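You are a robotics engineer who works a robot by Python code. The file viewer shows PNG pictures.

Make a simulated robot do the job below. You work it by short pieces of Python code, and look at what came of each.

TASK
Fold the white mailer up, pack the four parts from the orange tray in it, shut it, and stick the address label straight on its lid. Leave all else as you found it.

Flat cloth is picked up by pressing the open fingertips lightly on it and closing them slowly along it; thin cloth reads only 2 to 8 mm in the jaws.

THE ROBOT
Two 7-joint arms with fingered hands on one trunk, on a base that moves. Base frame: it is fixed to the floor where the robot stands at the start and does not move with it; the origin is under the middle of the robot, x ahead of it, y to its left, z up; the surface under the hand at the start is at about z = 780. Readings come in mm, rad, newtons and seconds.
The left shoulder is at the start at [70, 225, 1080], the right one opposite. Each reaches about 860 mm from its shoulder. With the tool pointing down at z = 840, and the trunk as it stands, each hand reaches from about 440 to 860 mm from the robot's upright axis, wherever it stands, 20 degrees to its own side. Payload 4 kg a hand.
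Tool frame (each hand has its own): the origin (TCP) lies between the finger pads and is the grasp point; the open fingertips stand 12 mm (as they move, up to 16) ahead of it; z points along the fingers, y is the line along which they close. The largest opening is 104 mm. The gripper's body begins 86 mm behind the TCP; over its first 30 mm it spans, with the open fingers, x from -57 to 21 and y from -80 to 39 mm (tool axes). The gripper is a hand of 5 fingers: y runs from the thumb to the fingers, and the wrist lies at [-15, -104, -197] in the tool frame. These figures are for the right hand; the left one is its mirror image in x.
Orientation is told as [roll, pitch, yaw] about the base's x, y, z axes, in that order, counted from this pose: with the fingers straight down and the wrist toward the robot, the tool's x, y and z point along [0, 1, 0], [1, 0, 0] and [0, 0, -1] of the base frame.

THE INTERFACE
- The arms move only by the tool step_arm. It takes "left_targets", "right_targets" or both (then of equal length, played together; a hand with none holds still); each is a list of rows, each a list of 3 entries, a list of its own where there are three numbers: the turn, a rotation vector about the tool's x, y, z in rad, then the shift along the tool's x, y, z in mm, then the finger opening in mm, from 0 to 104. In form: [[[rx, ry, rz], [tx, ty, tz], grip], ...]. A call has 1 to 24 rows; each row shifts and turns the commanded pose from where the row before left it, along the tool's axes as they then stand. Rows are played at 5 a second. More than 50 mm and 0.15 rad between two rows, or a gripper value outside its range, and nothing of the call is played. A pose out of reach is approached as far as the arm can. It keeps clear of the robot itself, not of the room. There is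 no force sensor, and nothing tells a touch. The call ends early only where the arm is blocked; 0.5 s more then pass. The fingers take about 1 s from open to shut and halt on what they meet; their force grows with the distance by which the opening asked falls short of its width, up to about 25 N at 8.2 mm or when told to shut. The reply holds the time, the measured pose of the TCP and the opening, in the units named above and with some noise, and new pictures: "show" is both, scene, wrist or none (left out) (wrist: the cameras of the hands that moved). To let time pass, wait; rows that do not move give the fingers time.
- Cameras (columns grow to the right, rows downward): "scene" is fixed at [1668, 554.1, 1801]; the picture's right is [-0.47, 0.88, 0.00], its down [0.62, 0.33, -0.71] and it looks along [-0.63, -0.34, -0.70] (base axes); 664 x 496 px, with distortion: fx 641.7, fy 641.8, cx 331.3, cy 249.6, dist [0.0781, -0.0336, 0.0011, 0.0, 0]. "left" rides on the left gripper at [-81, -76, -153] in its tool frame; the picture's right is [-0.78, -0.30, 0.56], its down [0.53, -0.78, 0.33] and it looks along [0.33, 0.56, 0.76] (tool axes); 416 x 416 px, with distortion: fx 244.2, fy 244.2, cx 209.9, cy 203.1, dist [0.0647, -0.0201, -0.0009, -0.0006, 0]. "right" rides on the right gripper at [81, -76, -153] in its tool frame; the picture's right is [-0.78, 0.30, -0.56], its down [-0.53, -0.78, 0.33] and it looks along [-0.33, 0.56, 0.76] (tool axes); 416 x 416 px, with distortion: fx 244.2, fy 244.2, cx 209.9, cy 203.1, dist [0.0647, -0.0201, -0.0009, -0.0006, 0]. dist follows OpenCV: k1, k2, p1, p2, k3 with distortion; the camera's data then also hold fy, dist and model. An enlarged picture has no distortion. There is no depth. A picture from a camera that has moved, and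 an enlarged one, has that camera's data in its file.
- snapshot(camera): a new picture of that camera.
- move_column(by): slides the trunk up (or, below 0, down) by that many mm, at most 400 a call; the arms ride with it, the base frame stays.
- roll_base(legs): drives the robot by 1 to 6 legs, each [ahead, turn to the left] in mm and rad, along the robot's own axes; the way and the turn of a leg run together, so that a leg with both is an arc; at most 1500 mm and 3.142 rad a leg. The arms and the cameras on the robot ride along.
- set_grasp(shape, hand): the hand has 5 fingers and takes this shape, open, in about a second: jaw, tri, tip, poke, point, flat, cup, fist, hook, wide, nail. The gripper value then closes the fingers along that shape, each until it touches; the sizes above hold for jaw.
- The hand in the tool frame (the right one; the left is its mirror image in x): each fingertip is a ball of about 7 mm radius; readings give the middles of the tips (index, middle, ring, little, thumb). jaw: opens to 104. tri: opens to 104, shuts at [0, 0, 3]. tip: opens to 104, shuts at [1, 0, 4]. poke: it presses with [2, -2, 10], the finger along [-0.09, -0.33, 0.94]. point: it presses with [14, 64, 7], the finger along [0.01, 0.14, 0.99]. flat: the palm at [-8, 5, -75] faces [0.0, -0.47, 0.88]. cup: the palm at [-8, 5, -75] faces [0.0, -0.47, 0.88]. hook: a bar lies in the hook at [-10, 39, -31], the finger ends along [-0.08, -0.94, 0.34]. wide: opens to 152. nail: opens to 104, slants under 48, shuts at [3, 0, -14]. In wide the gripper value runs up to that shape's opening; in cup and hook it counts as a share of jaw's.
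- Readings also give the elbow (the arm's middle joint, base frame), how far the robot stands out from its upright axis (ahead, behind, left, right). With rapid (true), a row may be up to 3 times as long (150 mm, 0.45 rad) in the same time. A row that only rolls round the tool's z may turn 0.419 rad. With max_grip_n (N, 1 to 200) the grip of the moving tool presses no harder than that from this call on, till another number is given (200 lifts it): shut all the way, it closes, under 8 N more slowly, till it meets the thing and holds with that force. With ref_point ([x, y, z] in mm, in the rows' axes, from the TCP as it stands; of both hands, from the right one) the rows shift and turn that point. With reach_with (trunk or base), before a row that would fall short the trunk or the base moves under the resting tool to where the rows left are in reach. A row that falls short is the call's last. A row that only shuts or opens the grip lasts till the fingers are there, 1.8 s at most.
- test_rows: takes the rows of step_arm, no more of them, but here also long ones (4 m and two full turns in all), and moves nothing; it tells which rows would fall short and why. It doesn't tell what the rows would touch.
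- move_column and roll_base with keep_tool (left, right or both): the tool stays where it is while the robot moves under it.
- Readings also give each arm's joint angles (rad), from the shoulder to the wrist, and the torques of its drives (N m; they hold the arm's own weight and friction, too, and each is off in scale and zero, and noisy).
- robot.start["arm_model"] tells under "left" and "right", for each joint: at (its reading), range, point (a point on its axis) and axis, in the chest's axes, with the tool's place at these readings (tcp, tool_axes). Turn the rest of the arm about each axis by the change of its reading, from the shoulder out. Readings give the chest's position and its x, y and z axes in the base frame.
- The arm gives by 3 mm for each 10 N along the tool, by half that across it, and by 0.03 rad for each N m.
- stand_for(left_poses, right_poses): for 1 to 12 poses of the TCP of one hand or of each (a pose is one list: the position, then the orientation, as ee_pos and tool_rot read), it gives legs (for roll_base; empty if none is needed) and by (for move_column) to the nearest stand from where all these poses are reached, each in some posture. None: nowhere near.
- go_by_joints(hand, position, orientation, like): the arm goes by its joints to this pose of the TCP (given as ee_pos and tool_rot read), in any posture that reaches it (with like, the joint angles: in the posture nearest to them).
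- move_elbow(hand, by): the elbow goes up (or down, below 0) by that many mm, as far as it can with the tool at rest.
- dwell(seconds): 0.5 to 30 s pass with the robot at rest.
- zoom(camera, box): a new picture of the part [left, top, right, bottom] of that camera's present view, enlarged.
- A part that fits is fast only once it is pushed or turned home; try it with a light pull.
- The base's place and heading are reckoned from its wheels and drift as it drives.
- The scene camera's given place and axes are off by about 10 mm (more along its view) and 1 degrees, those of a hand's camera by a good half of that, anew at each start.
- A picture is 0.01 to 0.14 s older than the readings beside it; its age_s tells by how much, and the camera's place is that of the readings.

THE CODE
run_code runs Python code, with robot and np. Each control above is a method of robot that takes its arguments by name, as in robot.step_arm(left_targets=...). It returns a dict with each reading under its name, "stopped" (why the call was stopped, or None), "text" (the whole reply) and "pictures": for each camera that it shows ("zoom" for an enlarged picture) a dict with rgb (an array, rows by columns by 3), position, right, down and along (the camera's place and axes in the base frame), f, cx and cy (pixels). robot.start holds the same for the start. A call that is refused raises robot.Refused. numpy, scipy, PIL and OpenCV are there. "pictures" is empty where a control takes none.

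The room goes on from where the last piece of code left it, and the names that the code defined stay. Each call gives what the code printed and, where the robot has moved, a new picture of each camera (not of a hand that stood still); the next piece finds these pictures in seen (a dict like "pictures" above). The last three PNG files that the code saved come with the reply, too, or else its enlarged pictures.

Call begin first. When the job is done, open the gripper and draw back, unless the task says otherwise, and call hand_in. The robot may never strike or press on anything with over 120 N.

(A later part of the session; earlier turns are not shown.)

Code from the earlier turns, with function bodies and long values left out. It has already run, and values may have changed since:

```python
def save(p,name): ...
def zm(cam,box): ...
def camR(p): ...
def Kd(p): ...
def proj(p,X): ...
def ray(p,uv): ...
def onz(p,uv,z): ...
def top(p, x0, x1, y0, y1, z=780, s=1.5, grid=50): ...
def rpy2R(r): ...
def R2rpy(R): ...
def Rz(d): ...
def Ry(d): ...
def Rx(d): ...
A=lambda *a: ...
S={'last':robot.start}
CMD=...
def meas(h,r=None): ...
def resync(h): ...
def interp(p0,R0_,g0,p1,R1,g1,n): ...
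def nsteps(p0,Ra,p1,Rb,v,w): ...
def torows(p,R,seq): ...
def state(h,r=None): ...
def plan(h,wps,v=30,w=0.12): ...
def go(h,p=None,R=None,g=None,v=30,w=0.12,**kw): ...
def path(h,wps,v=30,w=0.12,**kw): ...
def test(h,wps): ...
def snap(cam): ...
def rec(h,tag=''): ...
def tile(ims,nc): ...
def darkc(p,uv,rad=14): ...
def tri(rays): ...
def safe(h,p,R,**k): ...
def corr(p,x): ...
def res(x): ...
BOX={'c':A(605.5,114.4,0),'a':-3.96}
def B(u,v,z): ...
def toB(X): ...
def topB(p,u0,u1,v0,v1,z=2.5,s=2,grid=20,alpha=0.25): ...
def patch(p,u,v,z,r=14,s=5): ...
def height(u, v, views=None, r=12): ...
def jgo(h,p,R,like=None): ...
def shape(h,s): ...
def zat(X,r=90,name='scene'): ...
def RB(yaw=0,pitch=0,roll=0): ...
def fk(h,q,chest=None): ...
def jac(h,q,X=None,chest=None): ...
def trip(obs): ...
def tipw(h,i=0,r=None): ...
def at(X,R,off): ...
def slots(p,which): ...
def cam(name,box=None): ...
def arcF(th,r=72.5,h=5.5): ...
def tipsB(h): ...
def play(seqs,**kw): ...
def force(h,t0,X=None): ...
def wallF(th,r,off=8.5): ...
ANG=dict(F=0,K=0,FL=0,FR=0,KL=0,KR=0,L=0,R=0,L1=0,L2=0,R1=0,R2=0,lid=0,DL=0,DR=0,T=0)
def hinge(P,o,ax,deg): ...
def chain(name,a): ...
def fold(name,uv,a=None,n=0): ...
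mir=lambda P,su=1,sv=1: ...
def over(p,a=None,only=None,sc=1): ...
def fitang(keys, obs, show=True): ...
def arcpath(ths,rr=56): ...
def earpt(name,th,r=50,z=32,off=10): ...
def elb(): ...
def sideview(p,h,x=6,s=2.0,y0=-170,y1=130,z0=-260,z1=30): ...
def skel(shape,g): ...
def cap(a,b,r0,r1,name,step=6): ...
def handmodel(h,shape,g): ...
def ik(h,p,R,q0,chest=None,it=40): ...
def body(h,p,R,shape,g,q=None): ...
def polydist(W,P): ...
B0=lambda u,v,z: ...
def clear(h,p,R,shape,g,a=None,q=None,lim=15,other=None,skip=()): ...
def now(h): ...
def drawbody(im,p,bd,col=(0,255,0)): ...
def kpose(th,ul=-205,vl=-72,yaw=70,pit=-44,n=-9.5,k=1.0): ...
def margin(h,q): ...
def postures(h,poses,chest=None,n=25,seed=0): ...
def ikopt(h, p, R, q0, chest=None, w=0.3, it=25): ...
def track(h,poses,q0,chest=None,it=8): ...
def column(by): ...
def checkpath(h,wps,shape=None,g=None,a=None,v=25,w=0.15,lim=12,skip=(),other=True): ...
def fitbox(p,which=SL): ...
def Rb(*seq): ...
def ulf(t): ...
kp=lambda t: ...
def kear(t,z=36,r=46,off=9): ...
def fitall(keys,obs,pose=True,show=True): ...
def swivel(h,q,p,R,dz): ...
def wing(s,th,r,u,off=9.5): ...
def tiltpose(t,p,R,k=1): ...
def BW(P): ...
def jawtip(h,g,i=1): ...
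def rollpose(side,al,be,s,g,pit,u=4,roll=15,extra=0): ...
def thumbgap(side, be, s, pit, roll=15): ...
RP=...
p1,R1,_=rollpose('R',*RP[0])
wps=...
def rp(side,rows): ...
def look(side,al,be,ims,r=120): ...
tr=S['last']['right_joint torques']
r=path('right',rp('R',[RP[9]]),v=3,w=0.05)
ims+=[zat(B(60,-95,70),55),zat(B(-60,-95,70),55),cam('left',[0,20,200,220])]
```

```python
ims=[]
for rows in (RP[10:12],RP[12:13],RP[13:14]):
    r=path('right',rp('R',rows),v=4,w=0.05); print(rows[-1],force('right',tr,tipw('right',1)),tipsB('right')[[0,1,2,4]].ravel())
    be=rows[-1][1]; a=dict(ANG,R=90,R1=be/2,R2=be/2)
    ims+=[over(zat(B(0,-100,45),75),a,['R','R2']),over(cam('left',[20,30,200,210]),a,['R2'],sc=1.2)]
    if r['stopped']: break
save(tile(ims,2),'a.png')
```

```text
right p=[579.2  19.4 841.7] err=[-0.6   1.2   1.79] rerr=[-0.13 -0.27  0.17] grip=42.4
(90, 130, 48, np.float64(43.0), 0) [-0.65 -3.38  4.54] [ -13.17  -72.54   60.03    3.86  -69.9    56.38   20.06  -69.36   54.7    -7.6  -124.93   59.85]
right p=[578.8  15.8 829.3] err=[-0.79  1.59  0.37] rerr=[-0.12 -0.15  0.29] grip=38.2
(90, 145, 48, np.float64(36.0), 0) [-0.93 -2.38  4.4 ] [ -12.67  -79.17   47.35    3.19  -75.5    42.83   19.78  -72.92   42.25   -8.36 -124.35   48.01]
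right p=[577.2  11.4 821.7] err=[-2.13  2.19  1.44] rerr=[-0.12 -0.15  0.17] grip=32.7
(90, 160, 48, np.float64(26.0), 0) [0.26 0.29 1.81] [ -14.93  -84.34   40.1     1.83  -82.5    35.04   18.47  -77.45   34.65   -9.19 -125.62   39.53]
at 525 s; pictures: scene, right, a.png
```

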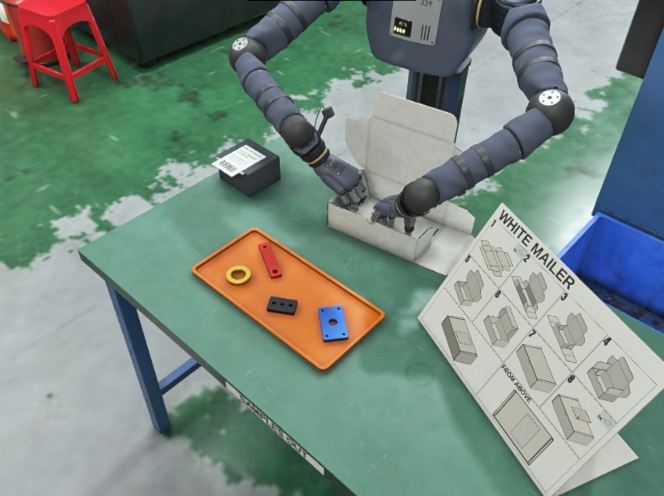

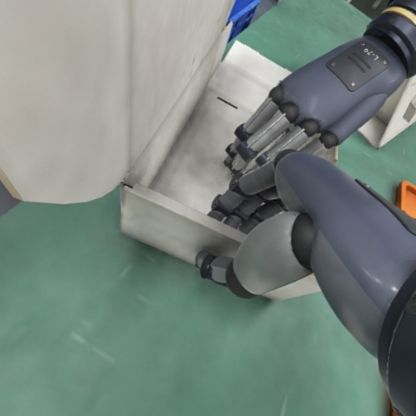

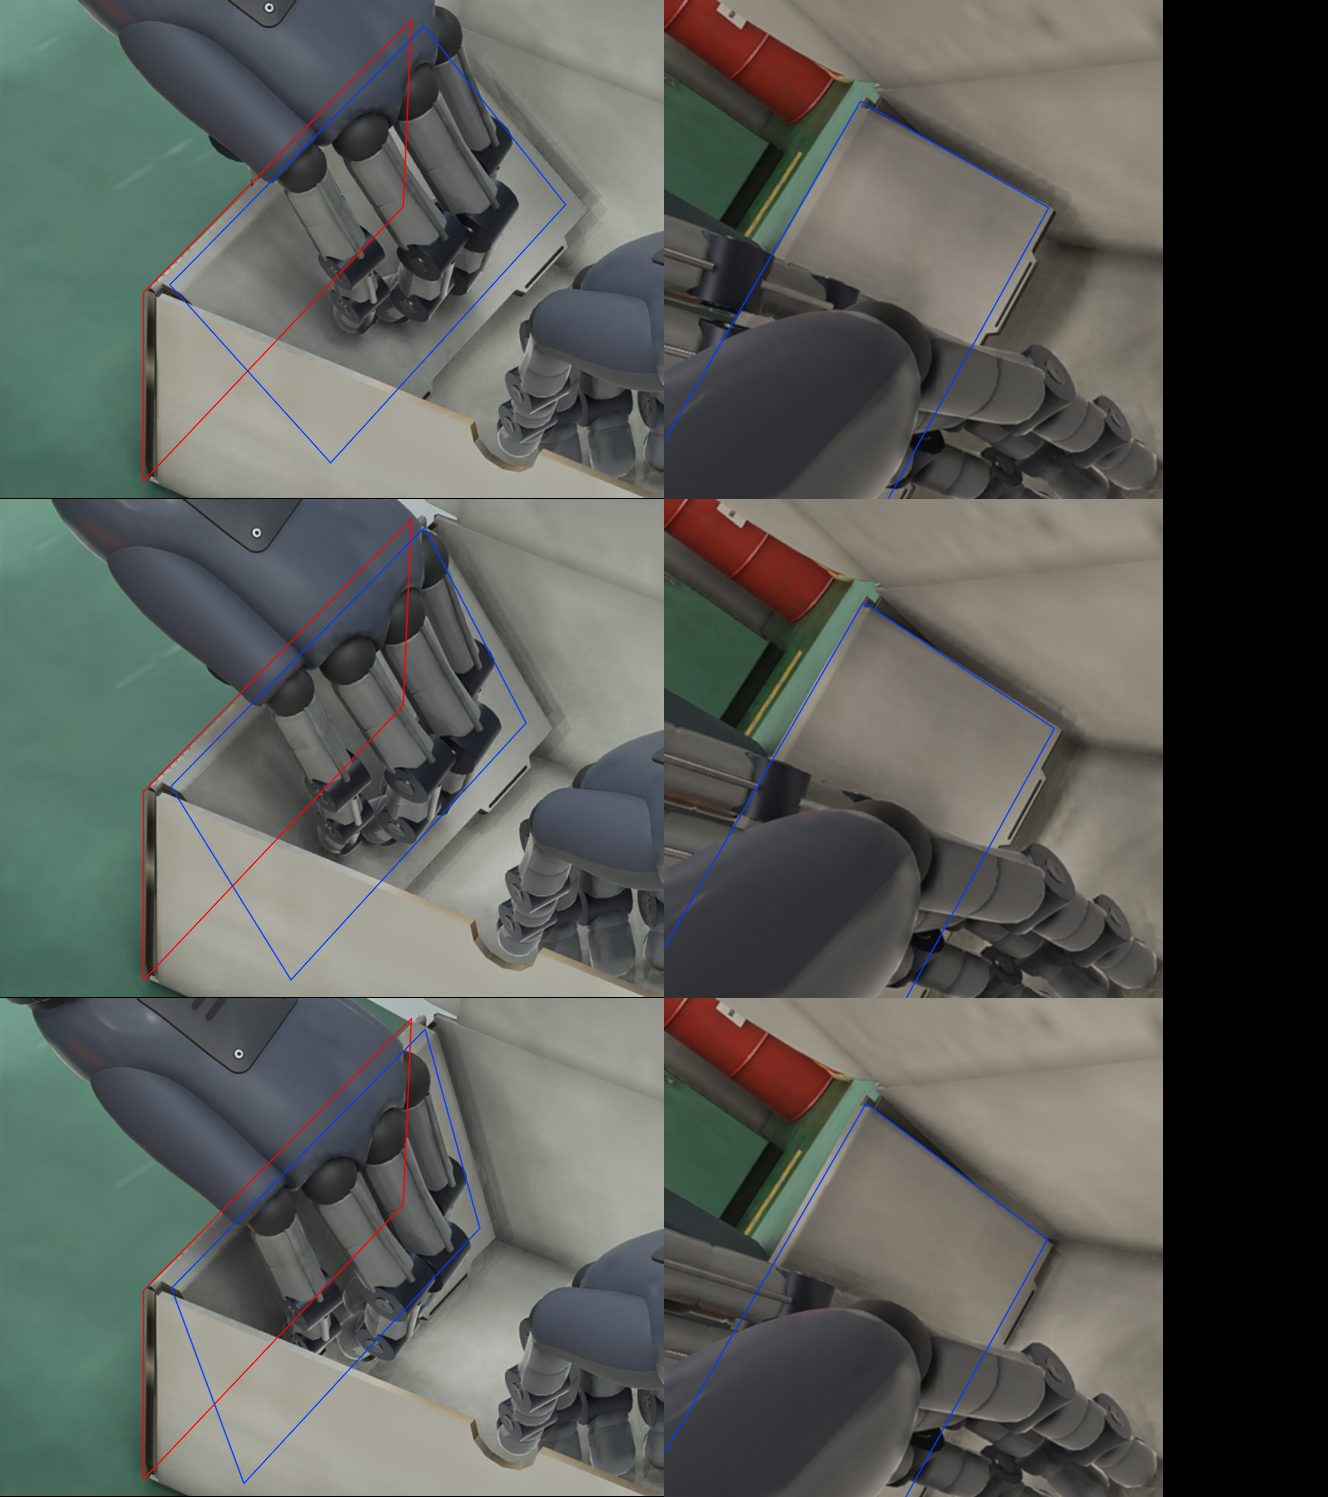

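```python
ims=[]
off=Rz(BOX['a'])@A(0,1.5,0)
for row,g in ((RP[14],17),(RP[15],9),(RP[15],2)):
    p,R,a=rollpose('R',*row); r=go('right',p+off,R,g=g,v=3); r=robot.dwell(seconds=0.7); S['last']=r
    print(g,r['right_grip_width'],force('right',tr,tipw('right',1)),tipsB('right')[[0,1,2,4]].ravel())
    ims+=[over(zat(B(-20,-105,30),60),a,['R','R2']),cam('left',[80,60,200,180])]
save(tile(ims,2),'a.png')
```

```text
right p=[578.5   8.4 820.3] err=[-0.71  1.46  4.26] rerr=[-0.12 -0.04  0.34] grip=22.5
17 21.5 [-2.8  -3.69  7.61] [ -13.81  -93.6    38.16    3.12  -91.8    34.15   20.98  -90.7    33.62   -7.99 -124.46   38.79]
right p=[576.7   6.2 819.3] err=[-2.31  2.95  6.09] rerr=[ 0.45 -0.18  0.57] grip=19.3
9 19.3 [-2.51 -0.15 11.36] [ -14.65  -96.79   37.83    1.48  -94.08   33.26   19.    -93.89   31.83   -9.73 -125.64   37.89]
right p=[576.7   6.2 819.4] err=[-2.31  2.95  6.19] rerr=[ 0.51 -0.18  0.57] grip=19.3
2 19.3 [-2.62 -0.28 11.32] [ -14.65  -96.79   37.83    1.48  -94.08   33.26   19.    -93.89   31.83   -9.73 -125.64   37.89]
at 530 s; pictures: scene, right, a.png
```

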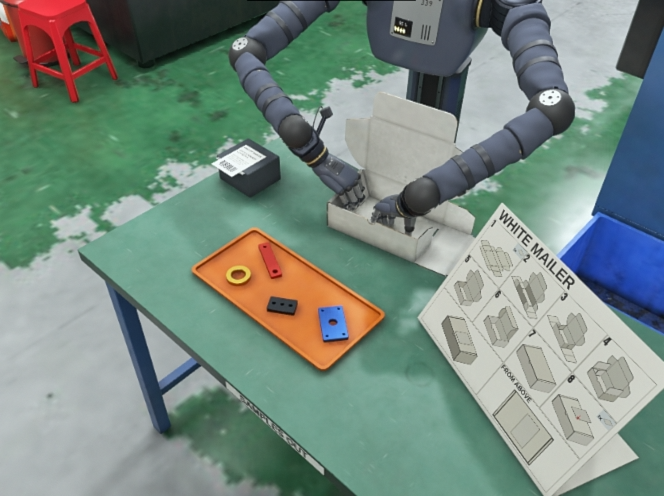

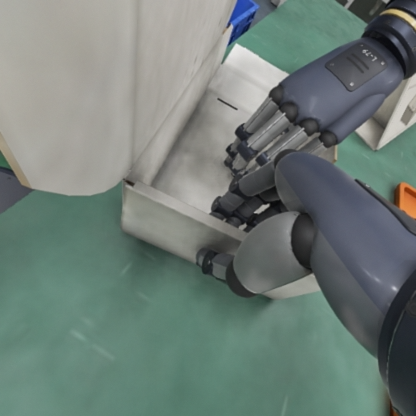

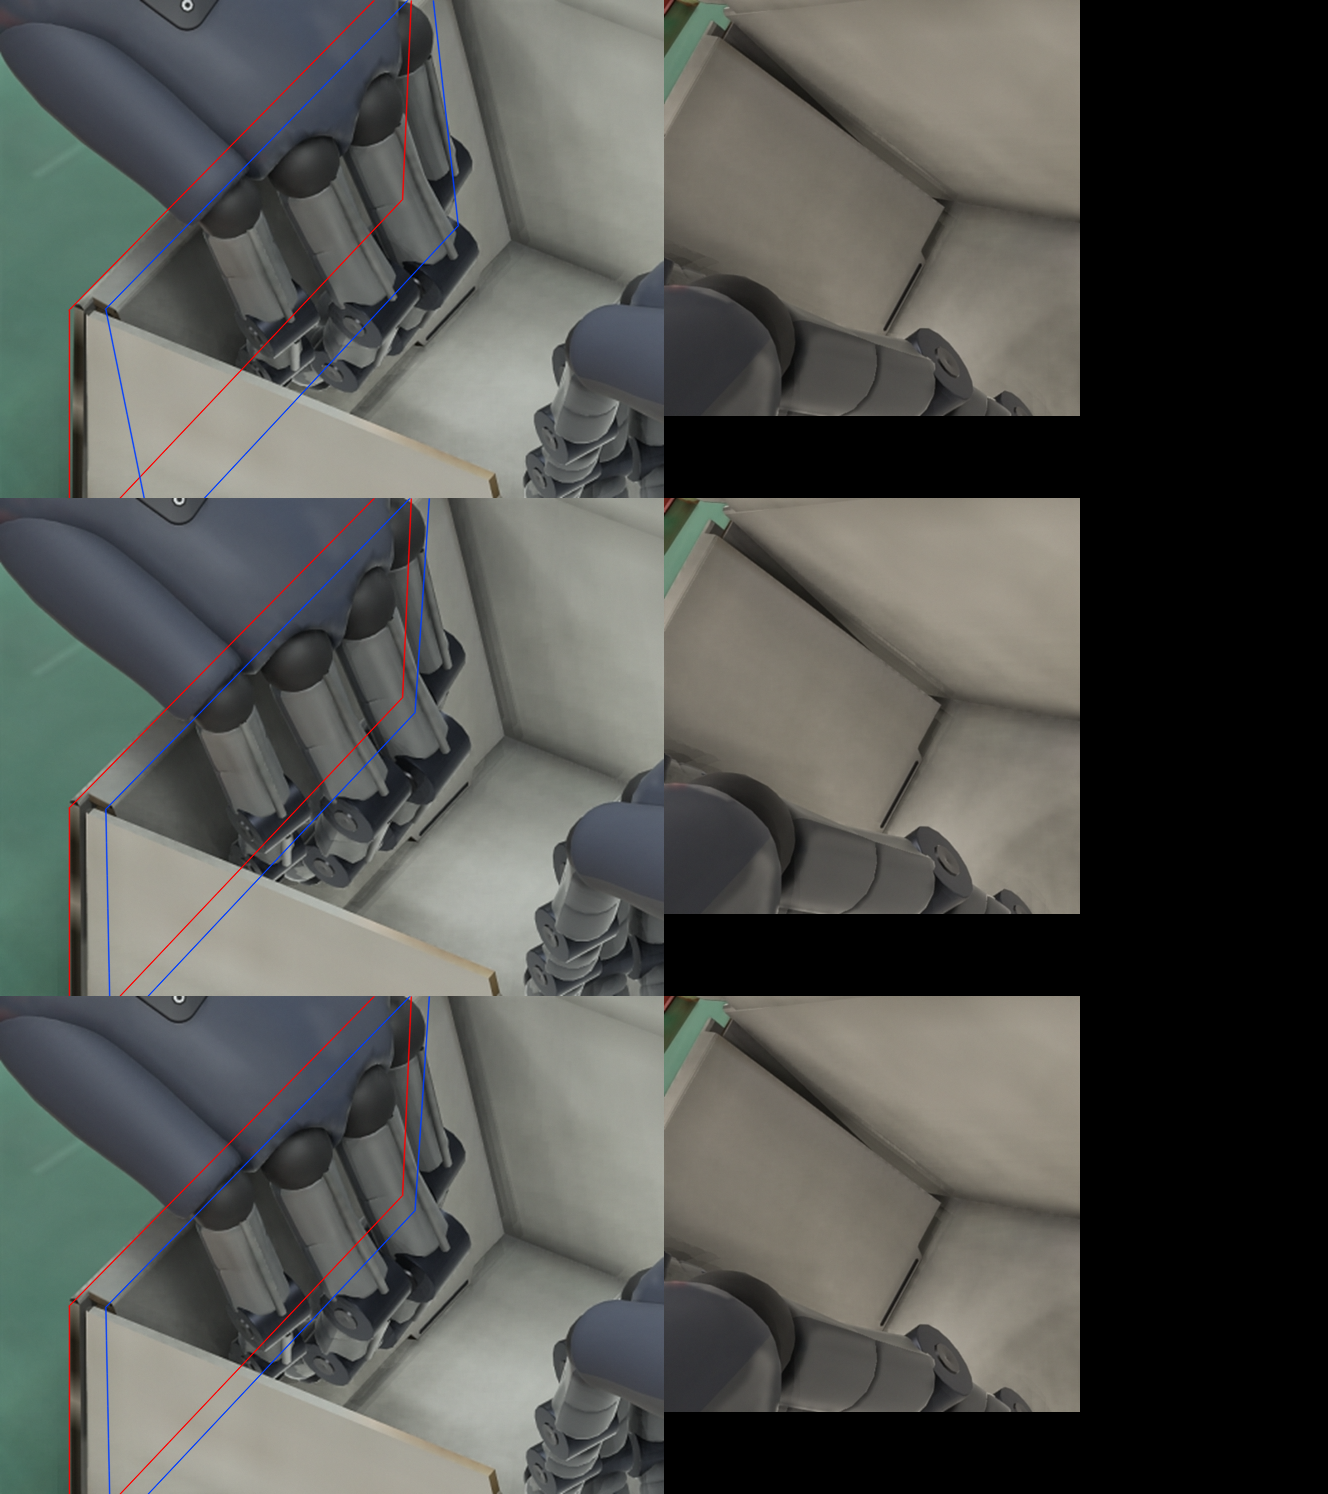

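```python
ims=[]
for dz in (5,3):
    r=go('right',CMD['right']['p']+A(0,0,dz),g=0,v=1.5); r=robot.dwell(seconds=0.7); S['last']=r
    print(r['right_grip_width'],force('right',tr,tipw('right',1)),tipsB('right')[[0,1,2,4]].ravel())
    ims+=[zat(B(-30,-105,20),40),cam('left',[110,90,180,160])]
save(tile(ims,2),'a.png')
```

```text
right p=[576.6   6.7 819. ] err=[-2.41  3.45  0.79] rerr=[ 0.22 -0.23  0.63] grip=18.7
18.7 [-0.48  0.98  1.9 ] [ -14.76  -96.39   37.26    1.37  -93.73   32.66   17.7   -92.28   31.84   -9.86 -125.25   37.46]
right p=[577.7   5.5 820.5] err=[-1.31  2.25 -0.71] rerr=[-0.12 -0.04  0.34] grip=18.2
17.7 [ 0.01  1.52 -1.6 ] [ -13.67  -97.62   38.61    2.6   -95.84   33.68   18.65  -95.56   33.35   -8.16 -125.89   39.39]
at 533 s; pictures: scene, a.png
```

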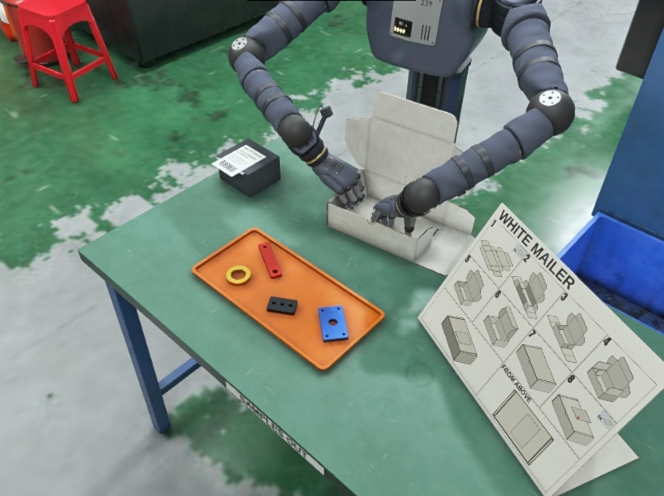

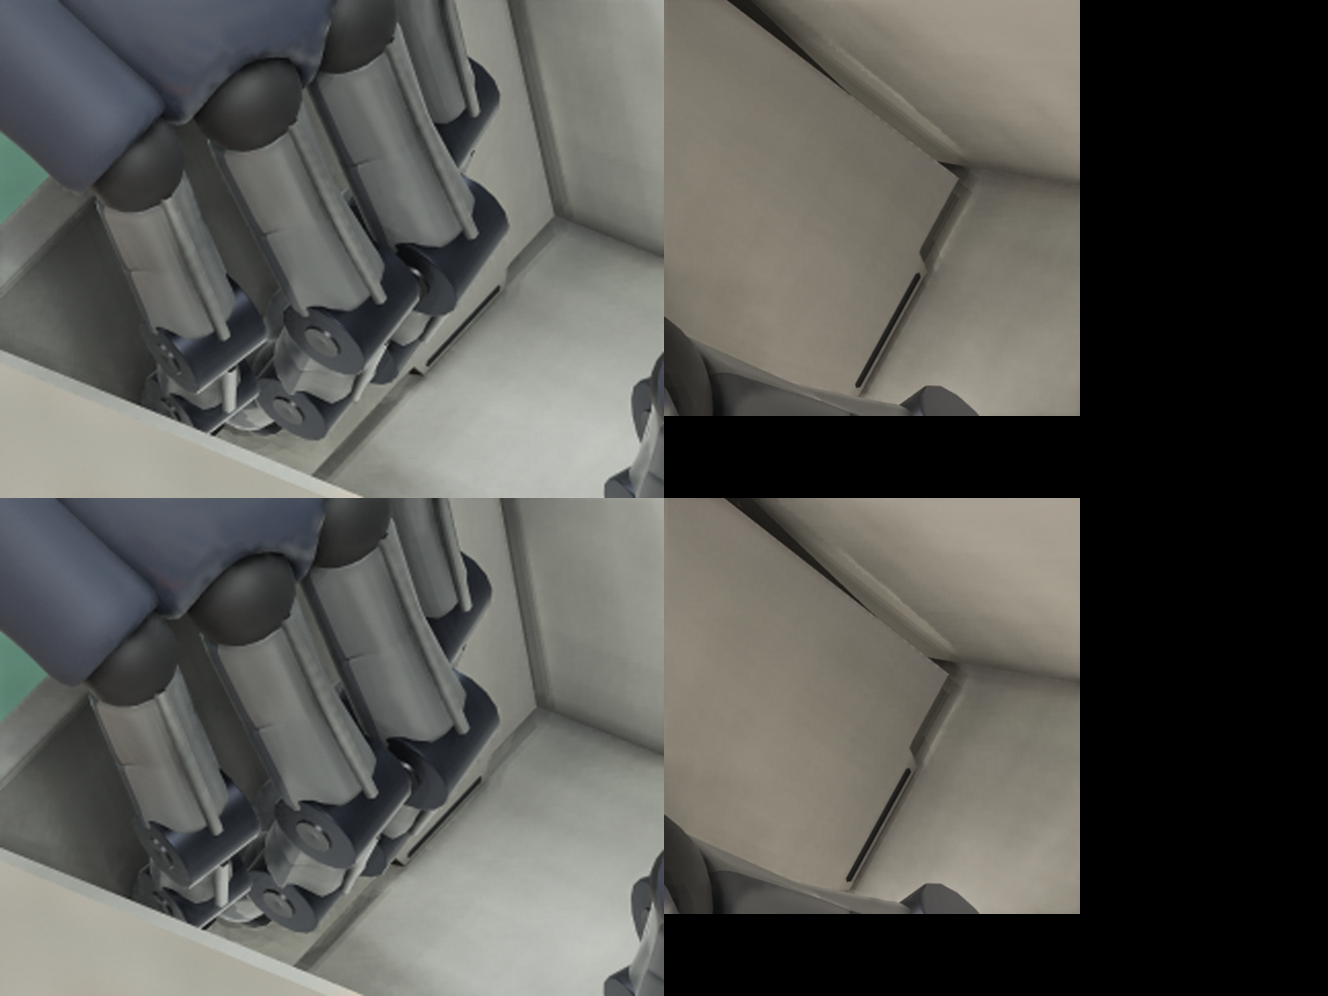

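```python
ims=[]
for d in (A(0,-3,1),A(0,-3,1)):
    r=go('right',CMD['right']['p']+Rz(BOX['a'])@d,g=0,v=1.5); r=robot.dwell(seconds=0.7); S['last']=r
    print(r['right_grip_width'],force('right',tr,tipw('right',1)),tipsB('right')[[0,1,2,4]].ravel())
    ims+=[zat(B(0,-105,35),70),cam('left',[110,90,180,160])]
save(tile(ims,2),'a.png')
```

```text
right p=[576.    2.6 822. ] err=[-2.85  2.35 -0.21] rerr=[-0.12 -0.04  0.4 ] grip=16.0
15.7 [-0.83  3.54 -3.89] [ -13.46 -100.2    40.18    0.91  -99.61   35.09   17.15  -98.4    34.69   -9.04 -126.17   41.37]
right p=[577.3   1.6 820.5] err=[-1.4   4.34 -2.71] rerr=[-0.06 -0.04  0.52] grip=15.3
14.2 [-0.08  6.85 -4.88] [ -13.11 -102.55   38.1     0.89 -101.73   33.95   19.28 -100.76   35.03   -7.05 -125.4    38.73]
at 537 s; pictures: scene, right, a.png
```

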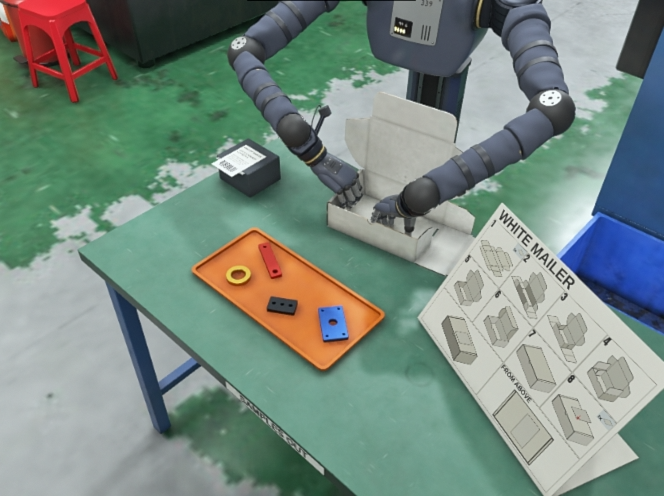

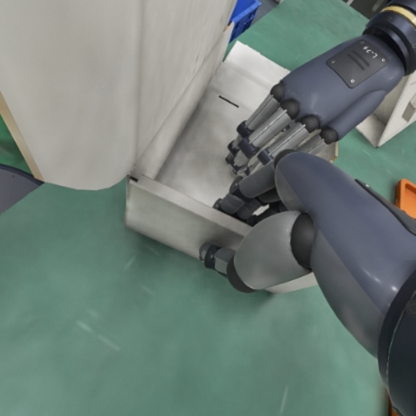

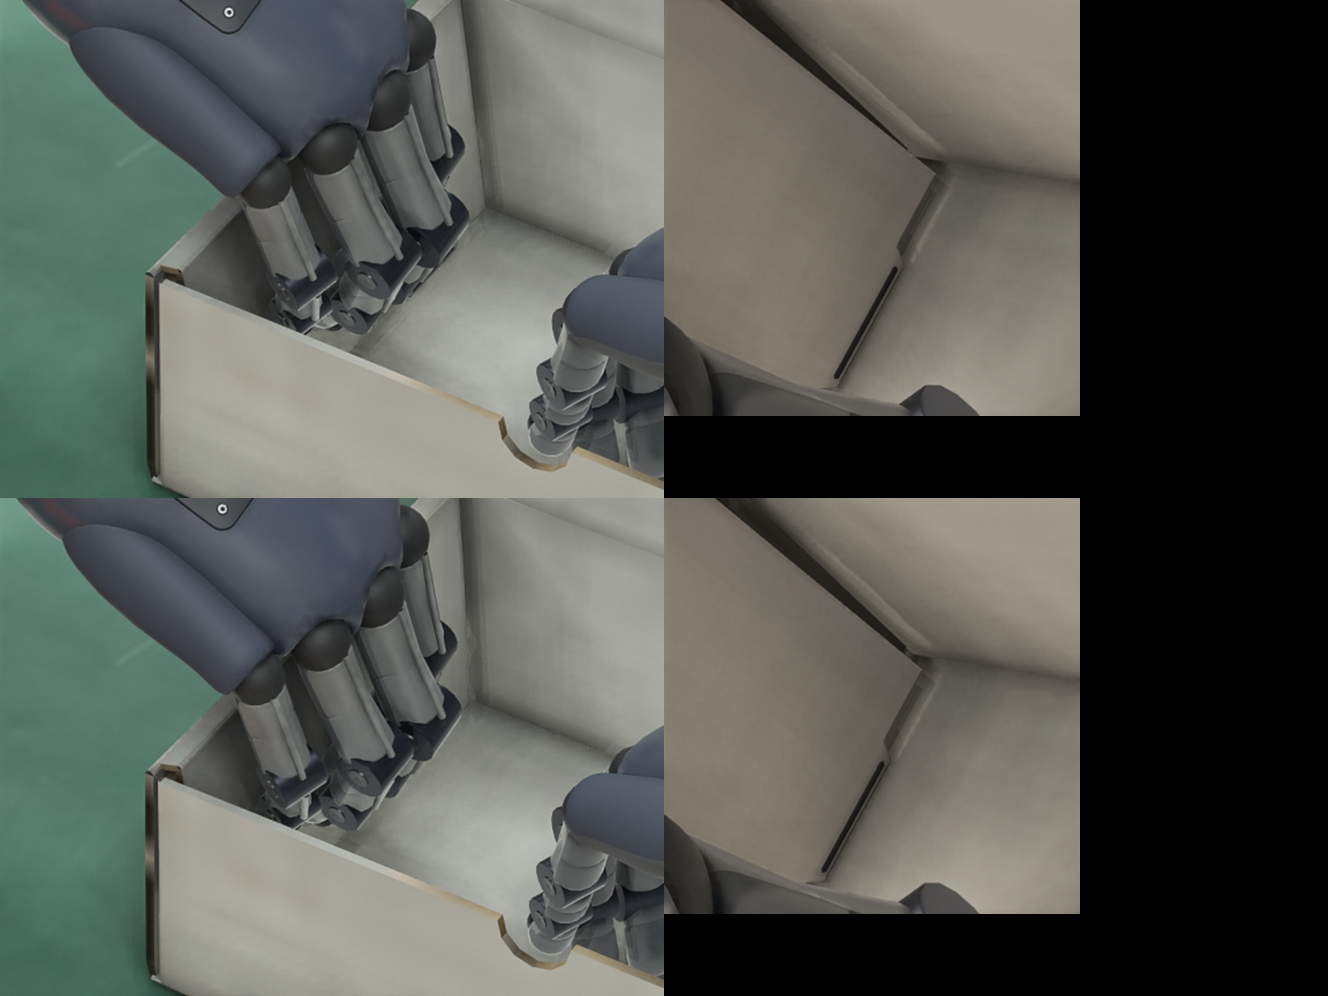

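```python
ims=[]
for d in (A(0,-2.5,-1),A(0,-2,-1)):
    r=go('right',CMD['right']['p']+Rz(BOX['a'])@d,g=0,v=1.5); r=robot.dwell(seconds=0.7); S['last']=r
    print(r['right_grip_width'],force('right',tr,tipw('right',1)),tipsB('right')[[0,1,2,4]].ravel())
    ims+=[zat(B(0,-105,35),70),cam('left',[110,90,180,160])]
    if r['right_grip_width']<11: break
save(tile(ims,2),'a.png')
```

```text
right p=[577.6  -0.5 821.2] err=[-0.96  4.74 -1.01] rerr=[-0.06 -0.04  0.4 ] grip=14.0
13.3 [ 0.58  7.75 -4.9 ] [ -12.55 -105.92   40.23    2.62 -105.22   35.04   19.19 -103.4    34.75   -8.19 -126.29   40.57]
right p=[577.1  -2.9 820.5] err=[-1.36  4.34 -0.71] rerr=[-0.01 -0.1   0.29] grip=10.7
10.1 [ 1.46  8.24 -3.05] [ -16.   -108.75   39.28    2.51 -106.96   33.42   19.25 -106.57   35.28   -7.88 -126.21   39.52]
at 539 s; pictures: scene, right, a.png
```

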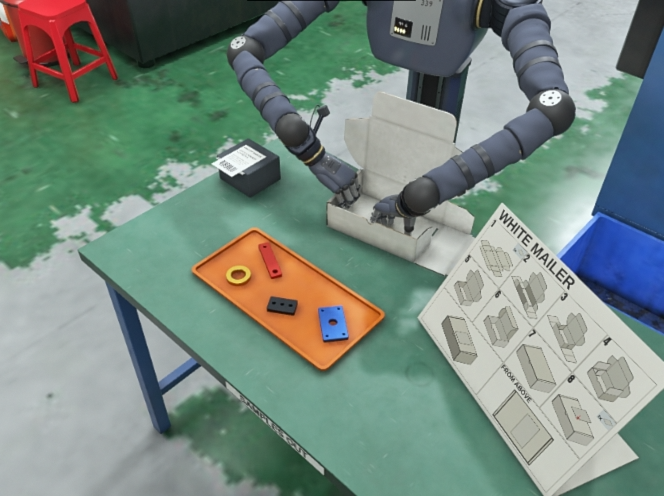

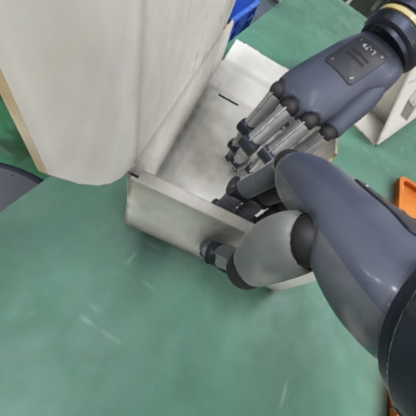

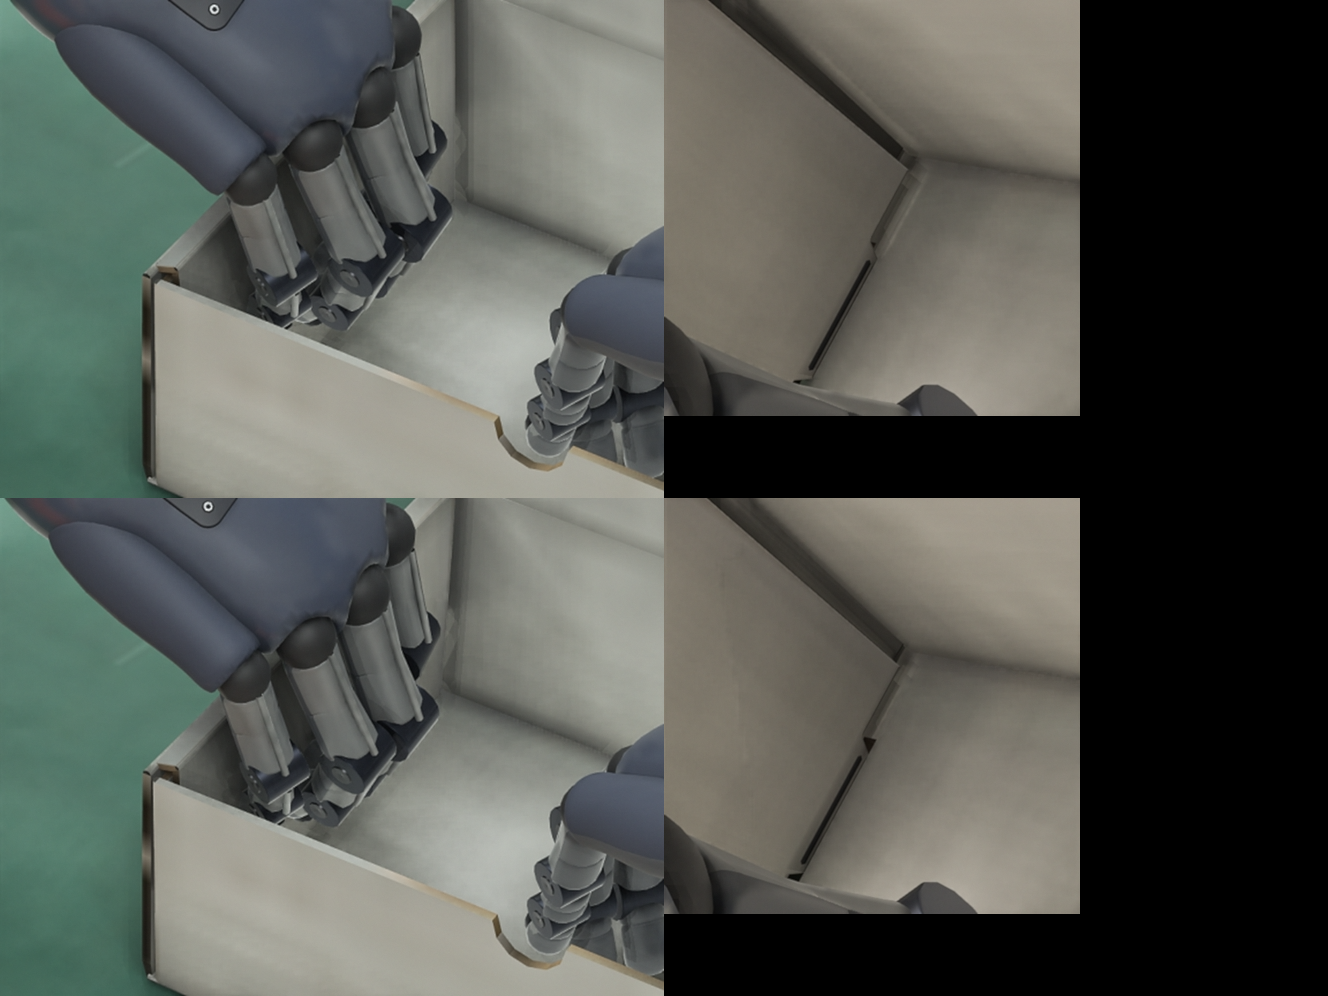

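```python
ims=[]
r=go('right',CMD['right']['p']+Rz(BOX['a'])@A(0,0,-7),g=0,v=1.5); r=robot.dwell(seconds=0.7); S['last']=r
print(r['right_grip_width'],force('right',tr,tipw('right',1)),tipsB('right')[[0,1,2,4]].ravel())
ims+=[zat(B(40,-110,60),50),cam('left',[110,90,180,160])]
r=go('right',CMD['right']['p']+Rz(BOX['a'])@A(0,5,5),g=0,v=2)
r=go('right',g=40); r=robot.dwell(seconds=1); S['last']=r
ims+=[zat(B(40,-110,60),50),cam('left',[110,90,180,160])]
save(tile(ims,2),'a.png')
```

```text
right p=[575.8  -2.1 820. ] err=[-2.66  5.14  5.79] rerr=[ 0.22 -0.11  0.69] grip=10.3
10.2 [-2.81  5.12 10.27] [ -11.6  -108.     38.37    0.16 -107.64   34.73   19.16 -105.91   33.5    -9.54 -126.98   38.95]
right p=[576.1  -1.5 821. ] err=[-2.62  0.74  1.79] rerr=[-0.11  0.07  0.63] grip=10.2
right p=[578.8  -0.8 820.1] err=[0.08 1.44 0.89] rerr=[-0.34  0.03  0.23] grip=39.5
at 545 s; pictures: scene, right, a.png
```

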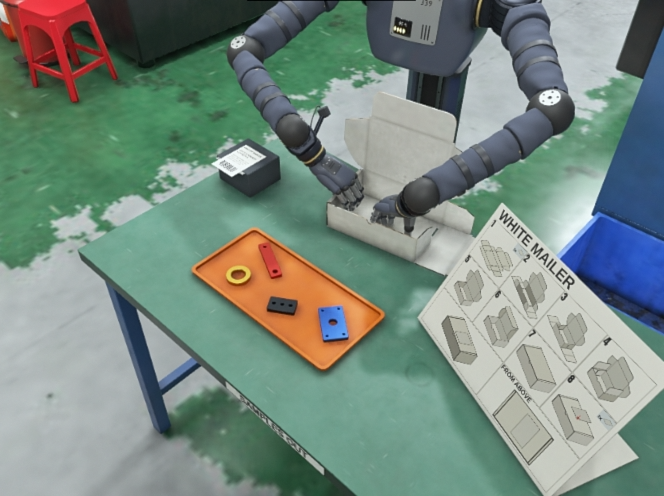

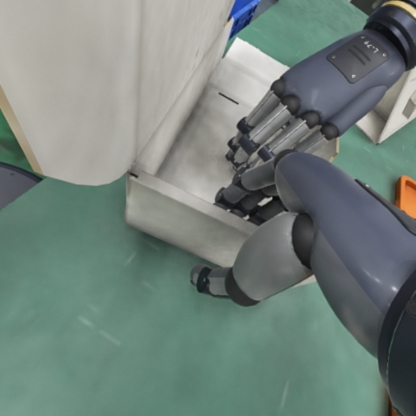

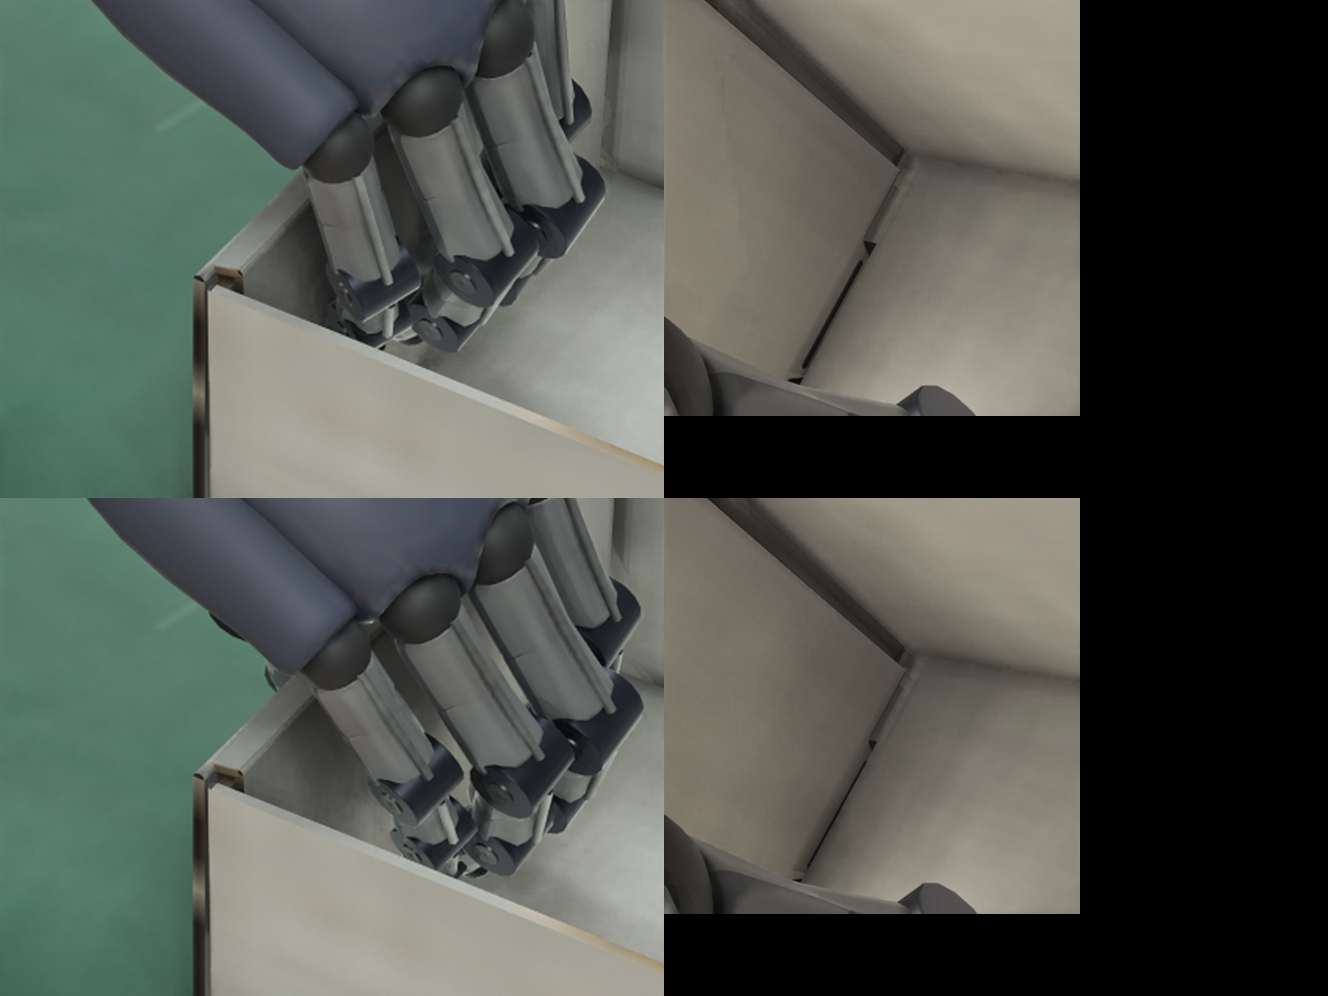

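```python
ANG.update(R=90,R1=90,R2=90,KR=90,FR=90,K=87)
go('right',CMD['right']['p']+Rz(BOX['a'])@A(5,0,75),v=12)
robot.dwell(seconds=0.5)
a=zat(B(70,-115,70),25); b=zat(B(-30,-112,5),35); c=cam('left',[110,90,180,160]); d=zat(B(-70,-115,70),25)
save(tile([a,b,d,c],2),'a.png')
save(over(zat(B(0,-60,60),130)),'b.png')
```

```text
right p=[582.9  -1.4 894.5] err=[-0.81  1.11  0.29] rerr=[-0.23 -0.09  0.34] grip=39.6
at 547 s; pictures: scene, right, a.png, b.png
```

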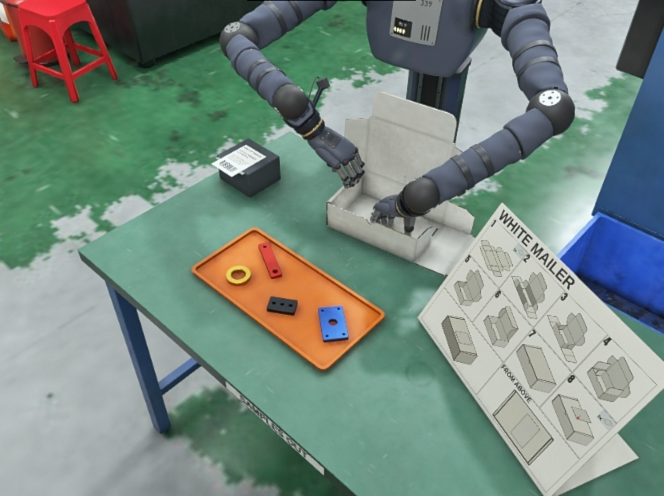

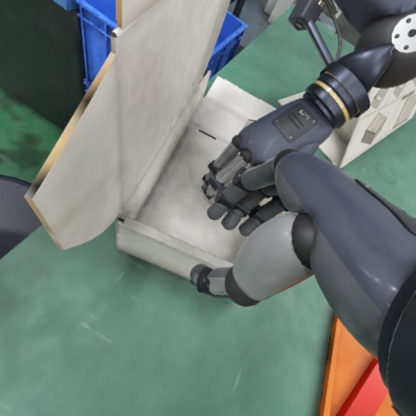

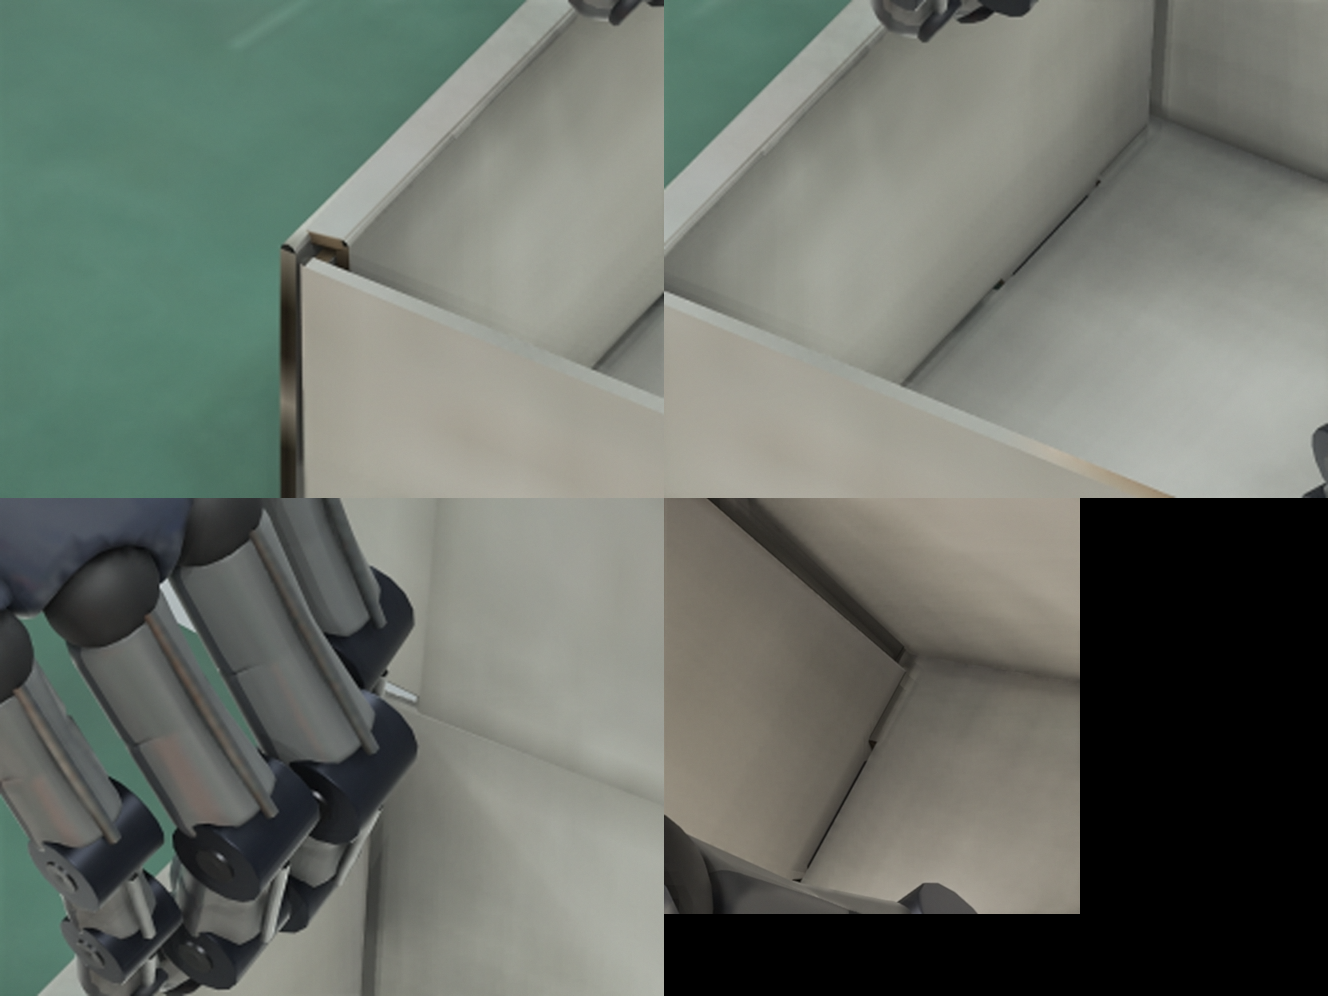

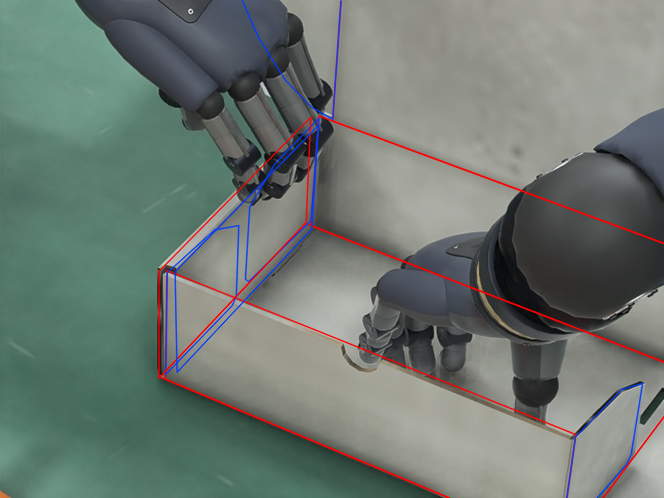

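```python
Rg=RB(90,0,15)
path('right',[(B(-6,-116,100),Rg,40),(B(-6,-116,50),)],v=12)
r=go('right',g=0,max_grip_n=12); print(r['right_grip_width'])
wps=[(B(14,40,30),),(B(25,50,125),),(B(30,130,150),)]
checkpath('left',wps,skip=('base','table')); path('left',wps,v=15)
go('right',CMD['right']['p']+A(0,0,1),v=2)
D=A(6,-120,0)
r=go('right',CMD['right']['p']+D,v=8); elb()
BOX['c']=BOX['c']+D
go('right',g=40,max_grip_n=200)
go('right',CMD['right']['p']+A(0,0,60),v=12)
ZB=[200,50,500,310]
a=cam('scene',ZB); b=cam('right'); c=cam('left')
save(tile([over(a),over(b,sc=1.2),over(c,sc=1.2)],2),'a.png'); save(a,'b.png')
```

```text
right p=[577.3   1.  829.3] err=[-1.22 -0.73 -0.7 ] rerr=[-0.23  0.02  0.23] grip=39.6
right p=[577.1   1.5 829.6] err=[-1.42 -0.23 -0.4 ] rerr=[-0.24 -0.15  0.4 ] grip=6.1
6.1
  end q [ 1.45  0.8  -1.53  1.3   2.14 -1.62 -1.75] elbow [ 423.49  448.42 1148.89]
   every row is in reach
left p=[627.3 244.6 931.2] err=[-0.15 -0.89  1.2 ] rerr=[-0.07 -0.09 -0.17] grip=80.9
right p=[578.4   3.6 830.7] err=[-0.12  1.87 -0.3 ] rerr=[-0.22  0.14  0.29] grip=5.9
right p=[ 582.9 -118.7  830.5] err=[-1.62 -0.43 -0.5 ] rerr=[-0.17  0.13  0.17] grip=4.7
elbows [425.7, 450.2, 1169.8] [412.5, -428.9, 1056.8] 
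 qL [1.524, 0.803, -1.665, 1.311, 2.206, -1.566, -1.785] qR [1.056, 0.723, -1.319, 1.536, 1.841, -1.171, -0.82]
right p=[ 582.  -117.4  829.2] err=[-2.52  0.87 -1.8 ] rerr=[-0.23  0.08  0.17] grip=38.1
right p=[ 581.2 -117.   891.6] err=[-3.32  1.27  0.6 ] rerr=[-0.23  0.08  0.17] grip=38.2
at 562 s; pictures: scene, right, left, a.png, b.png
```

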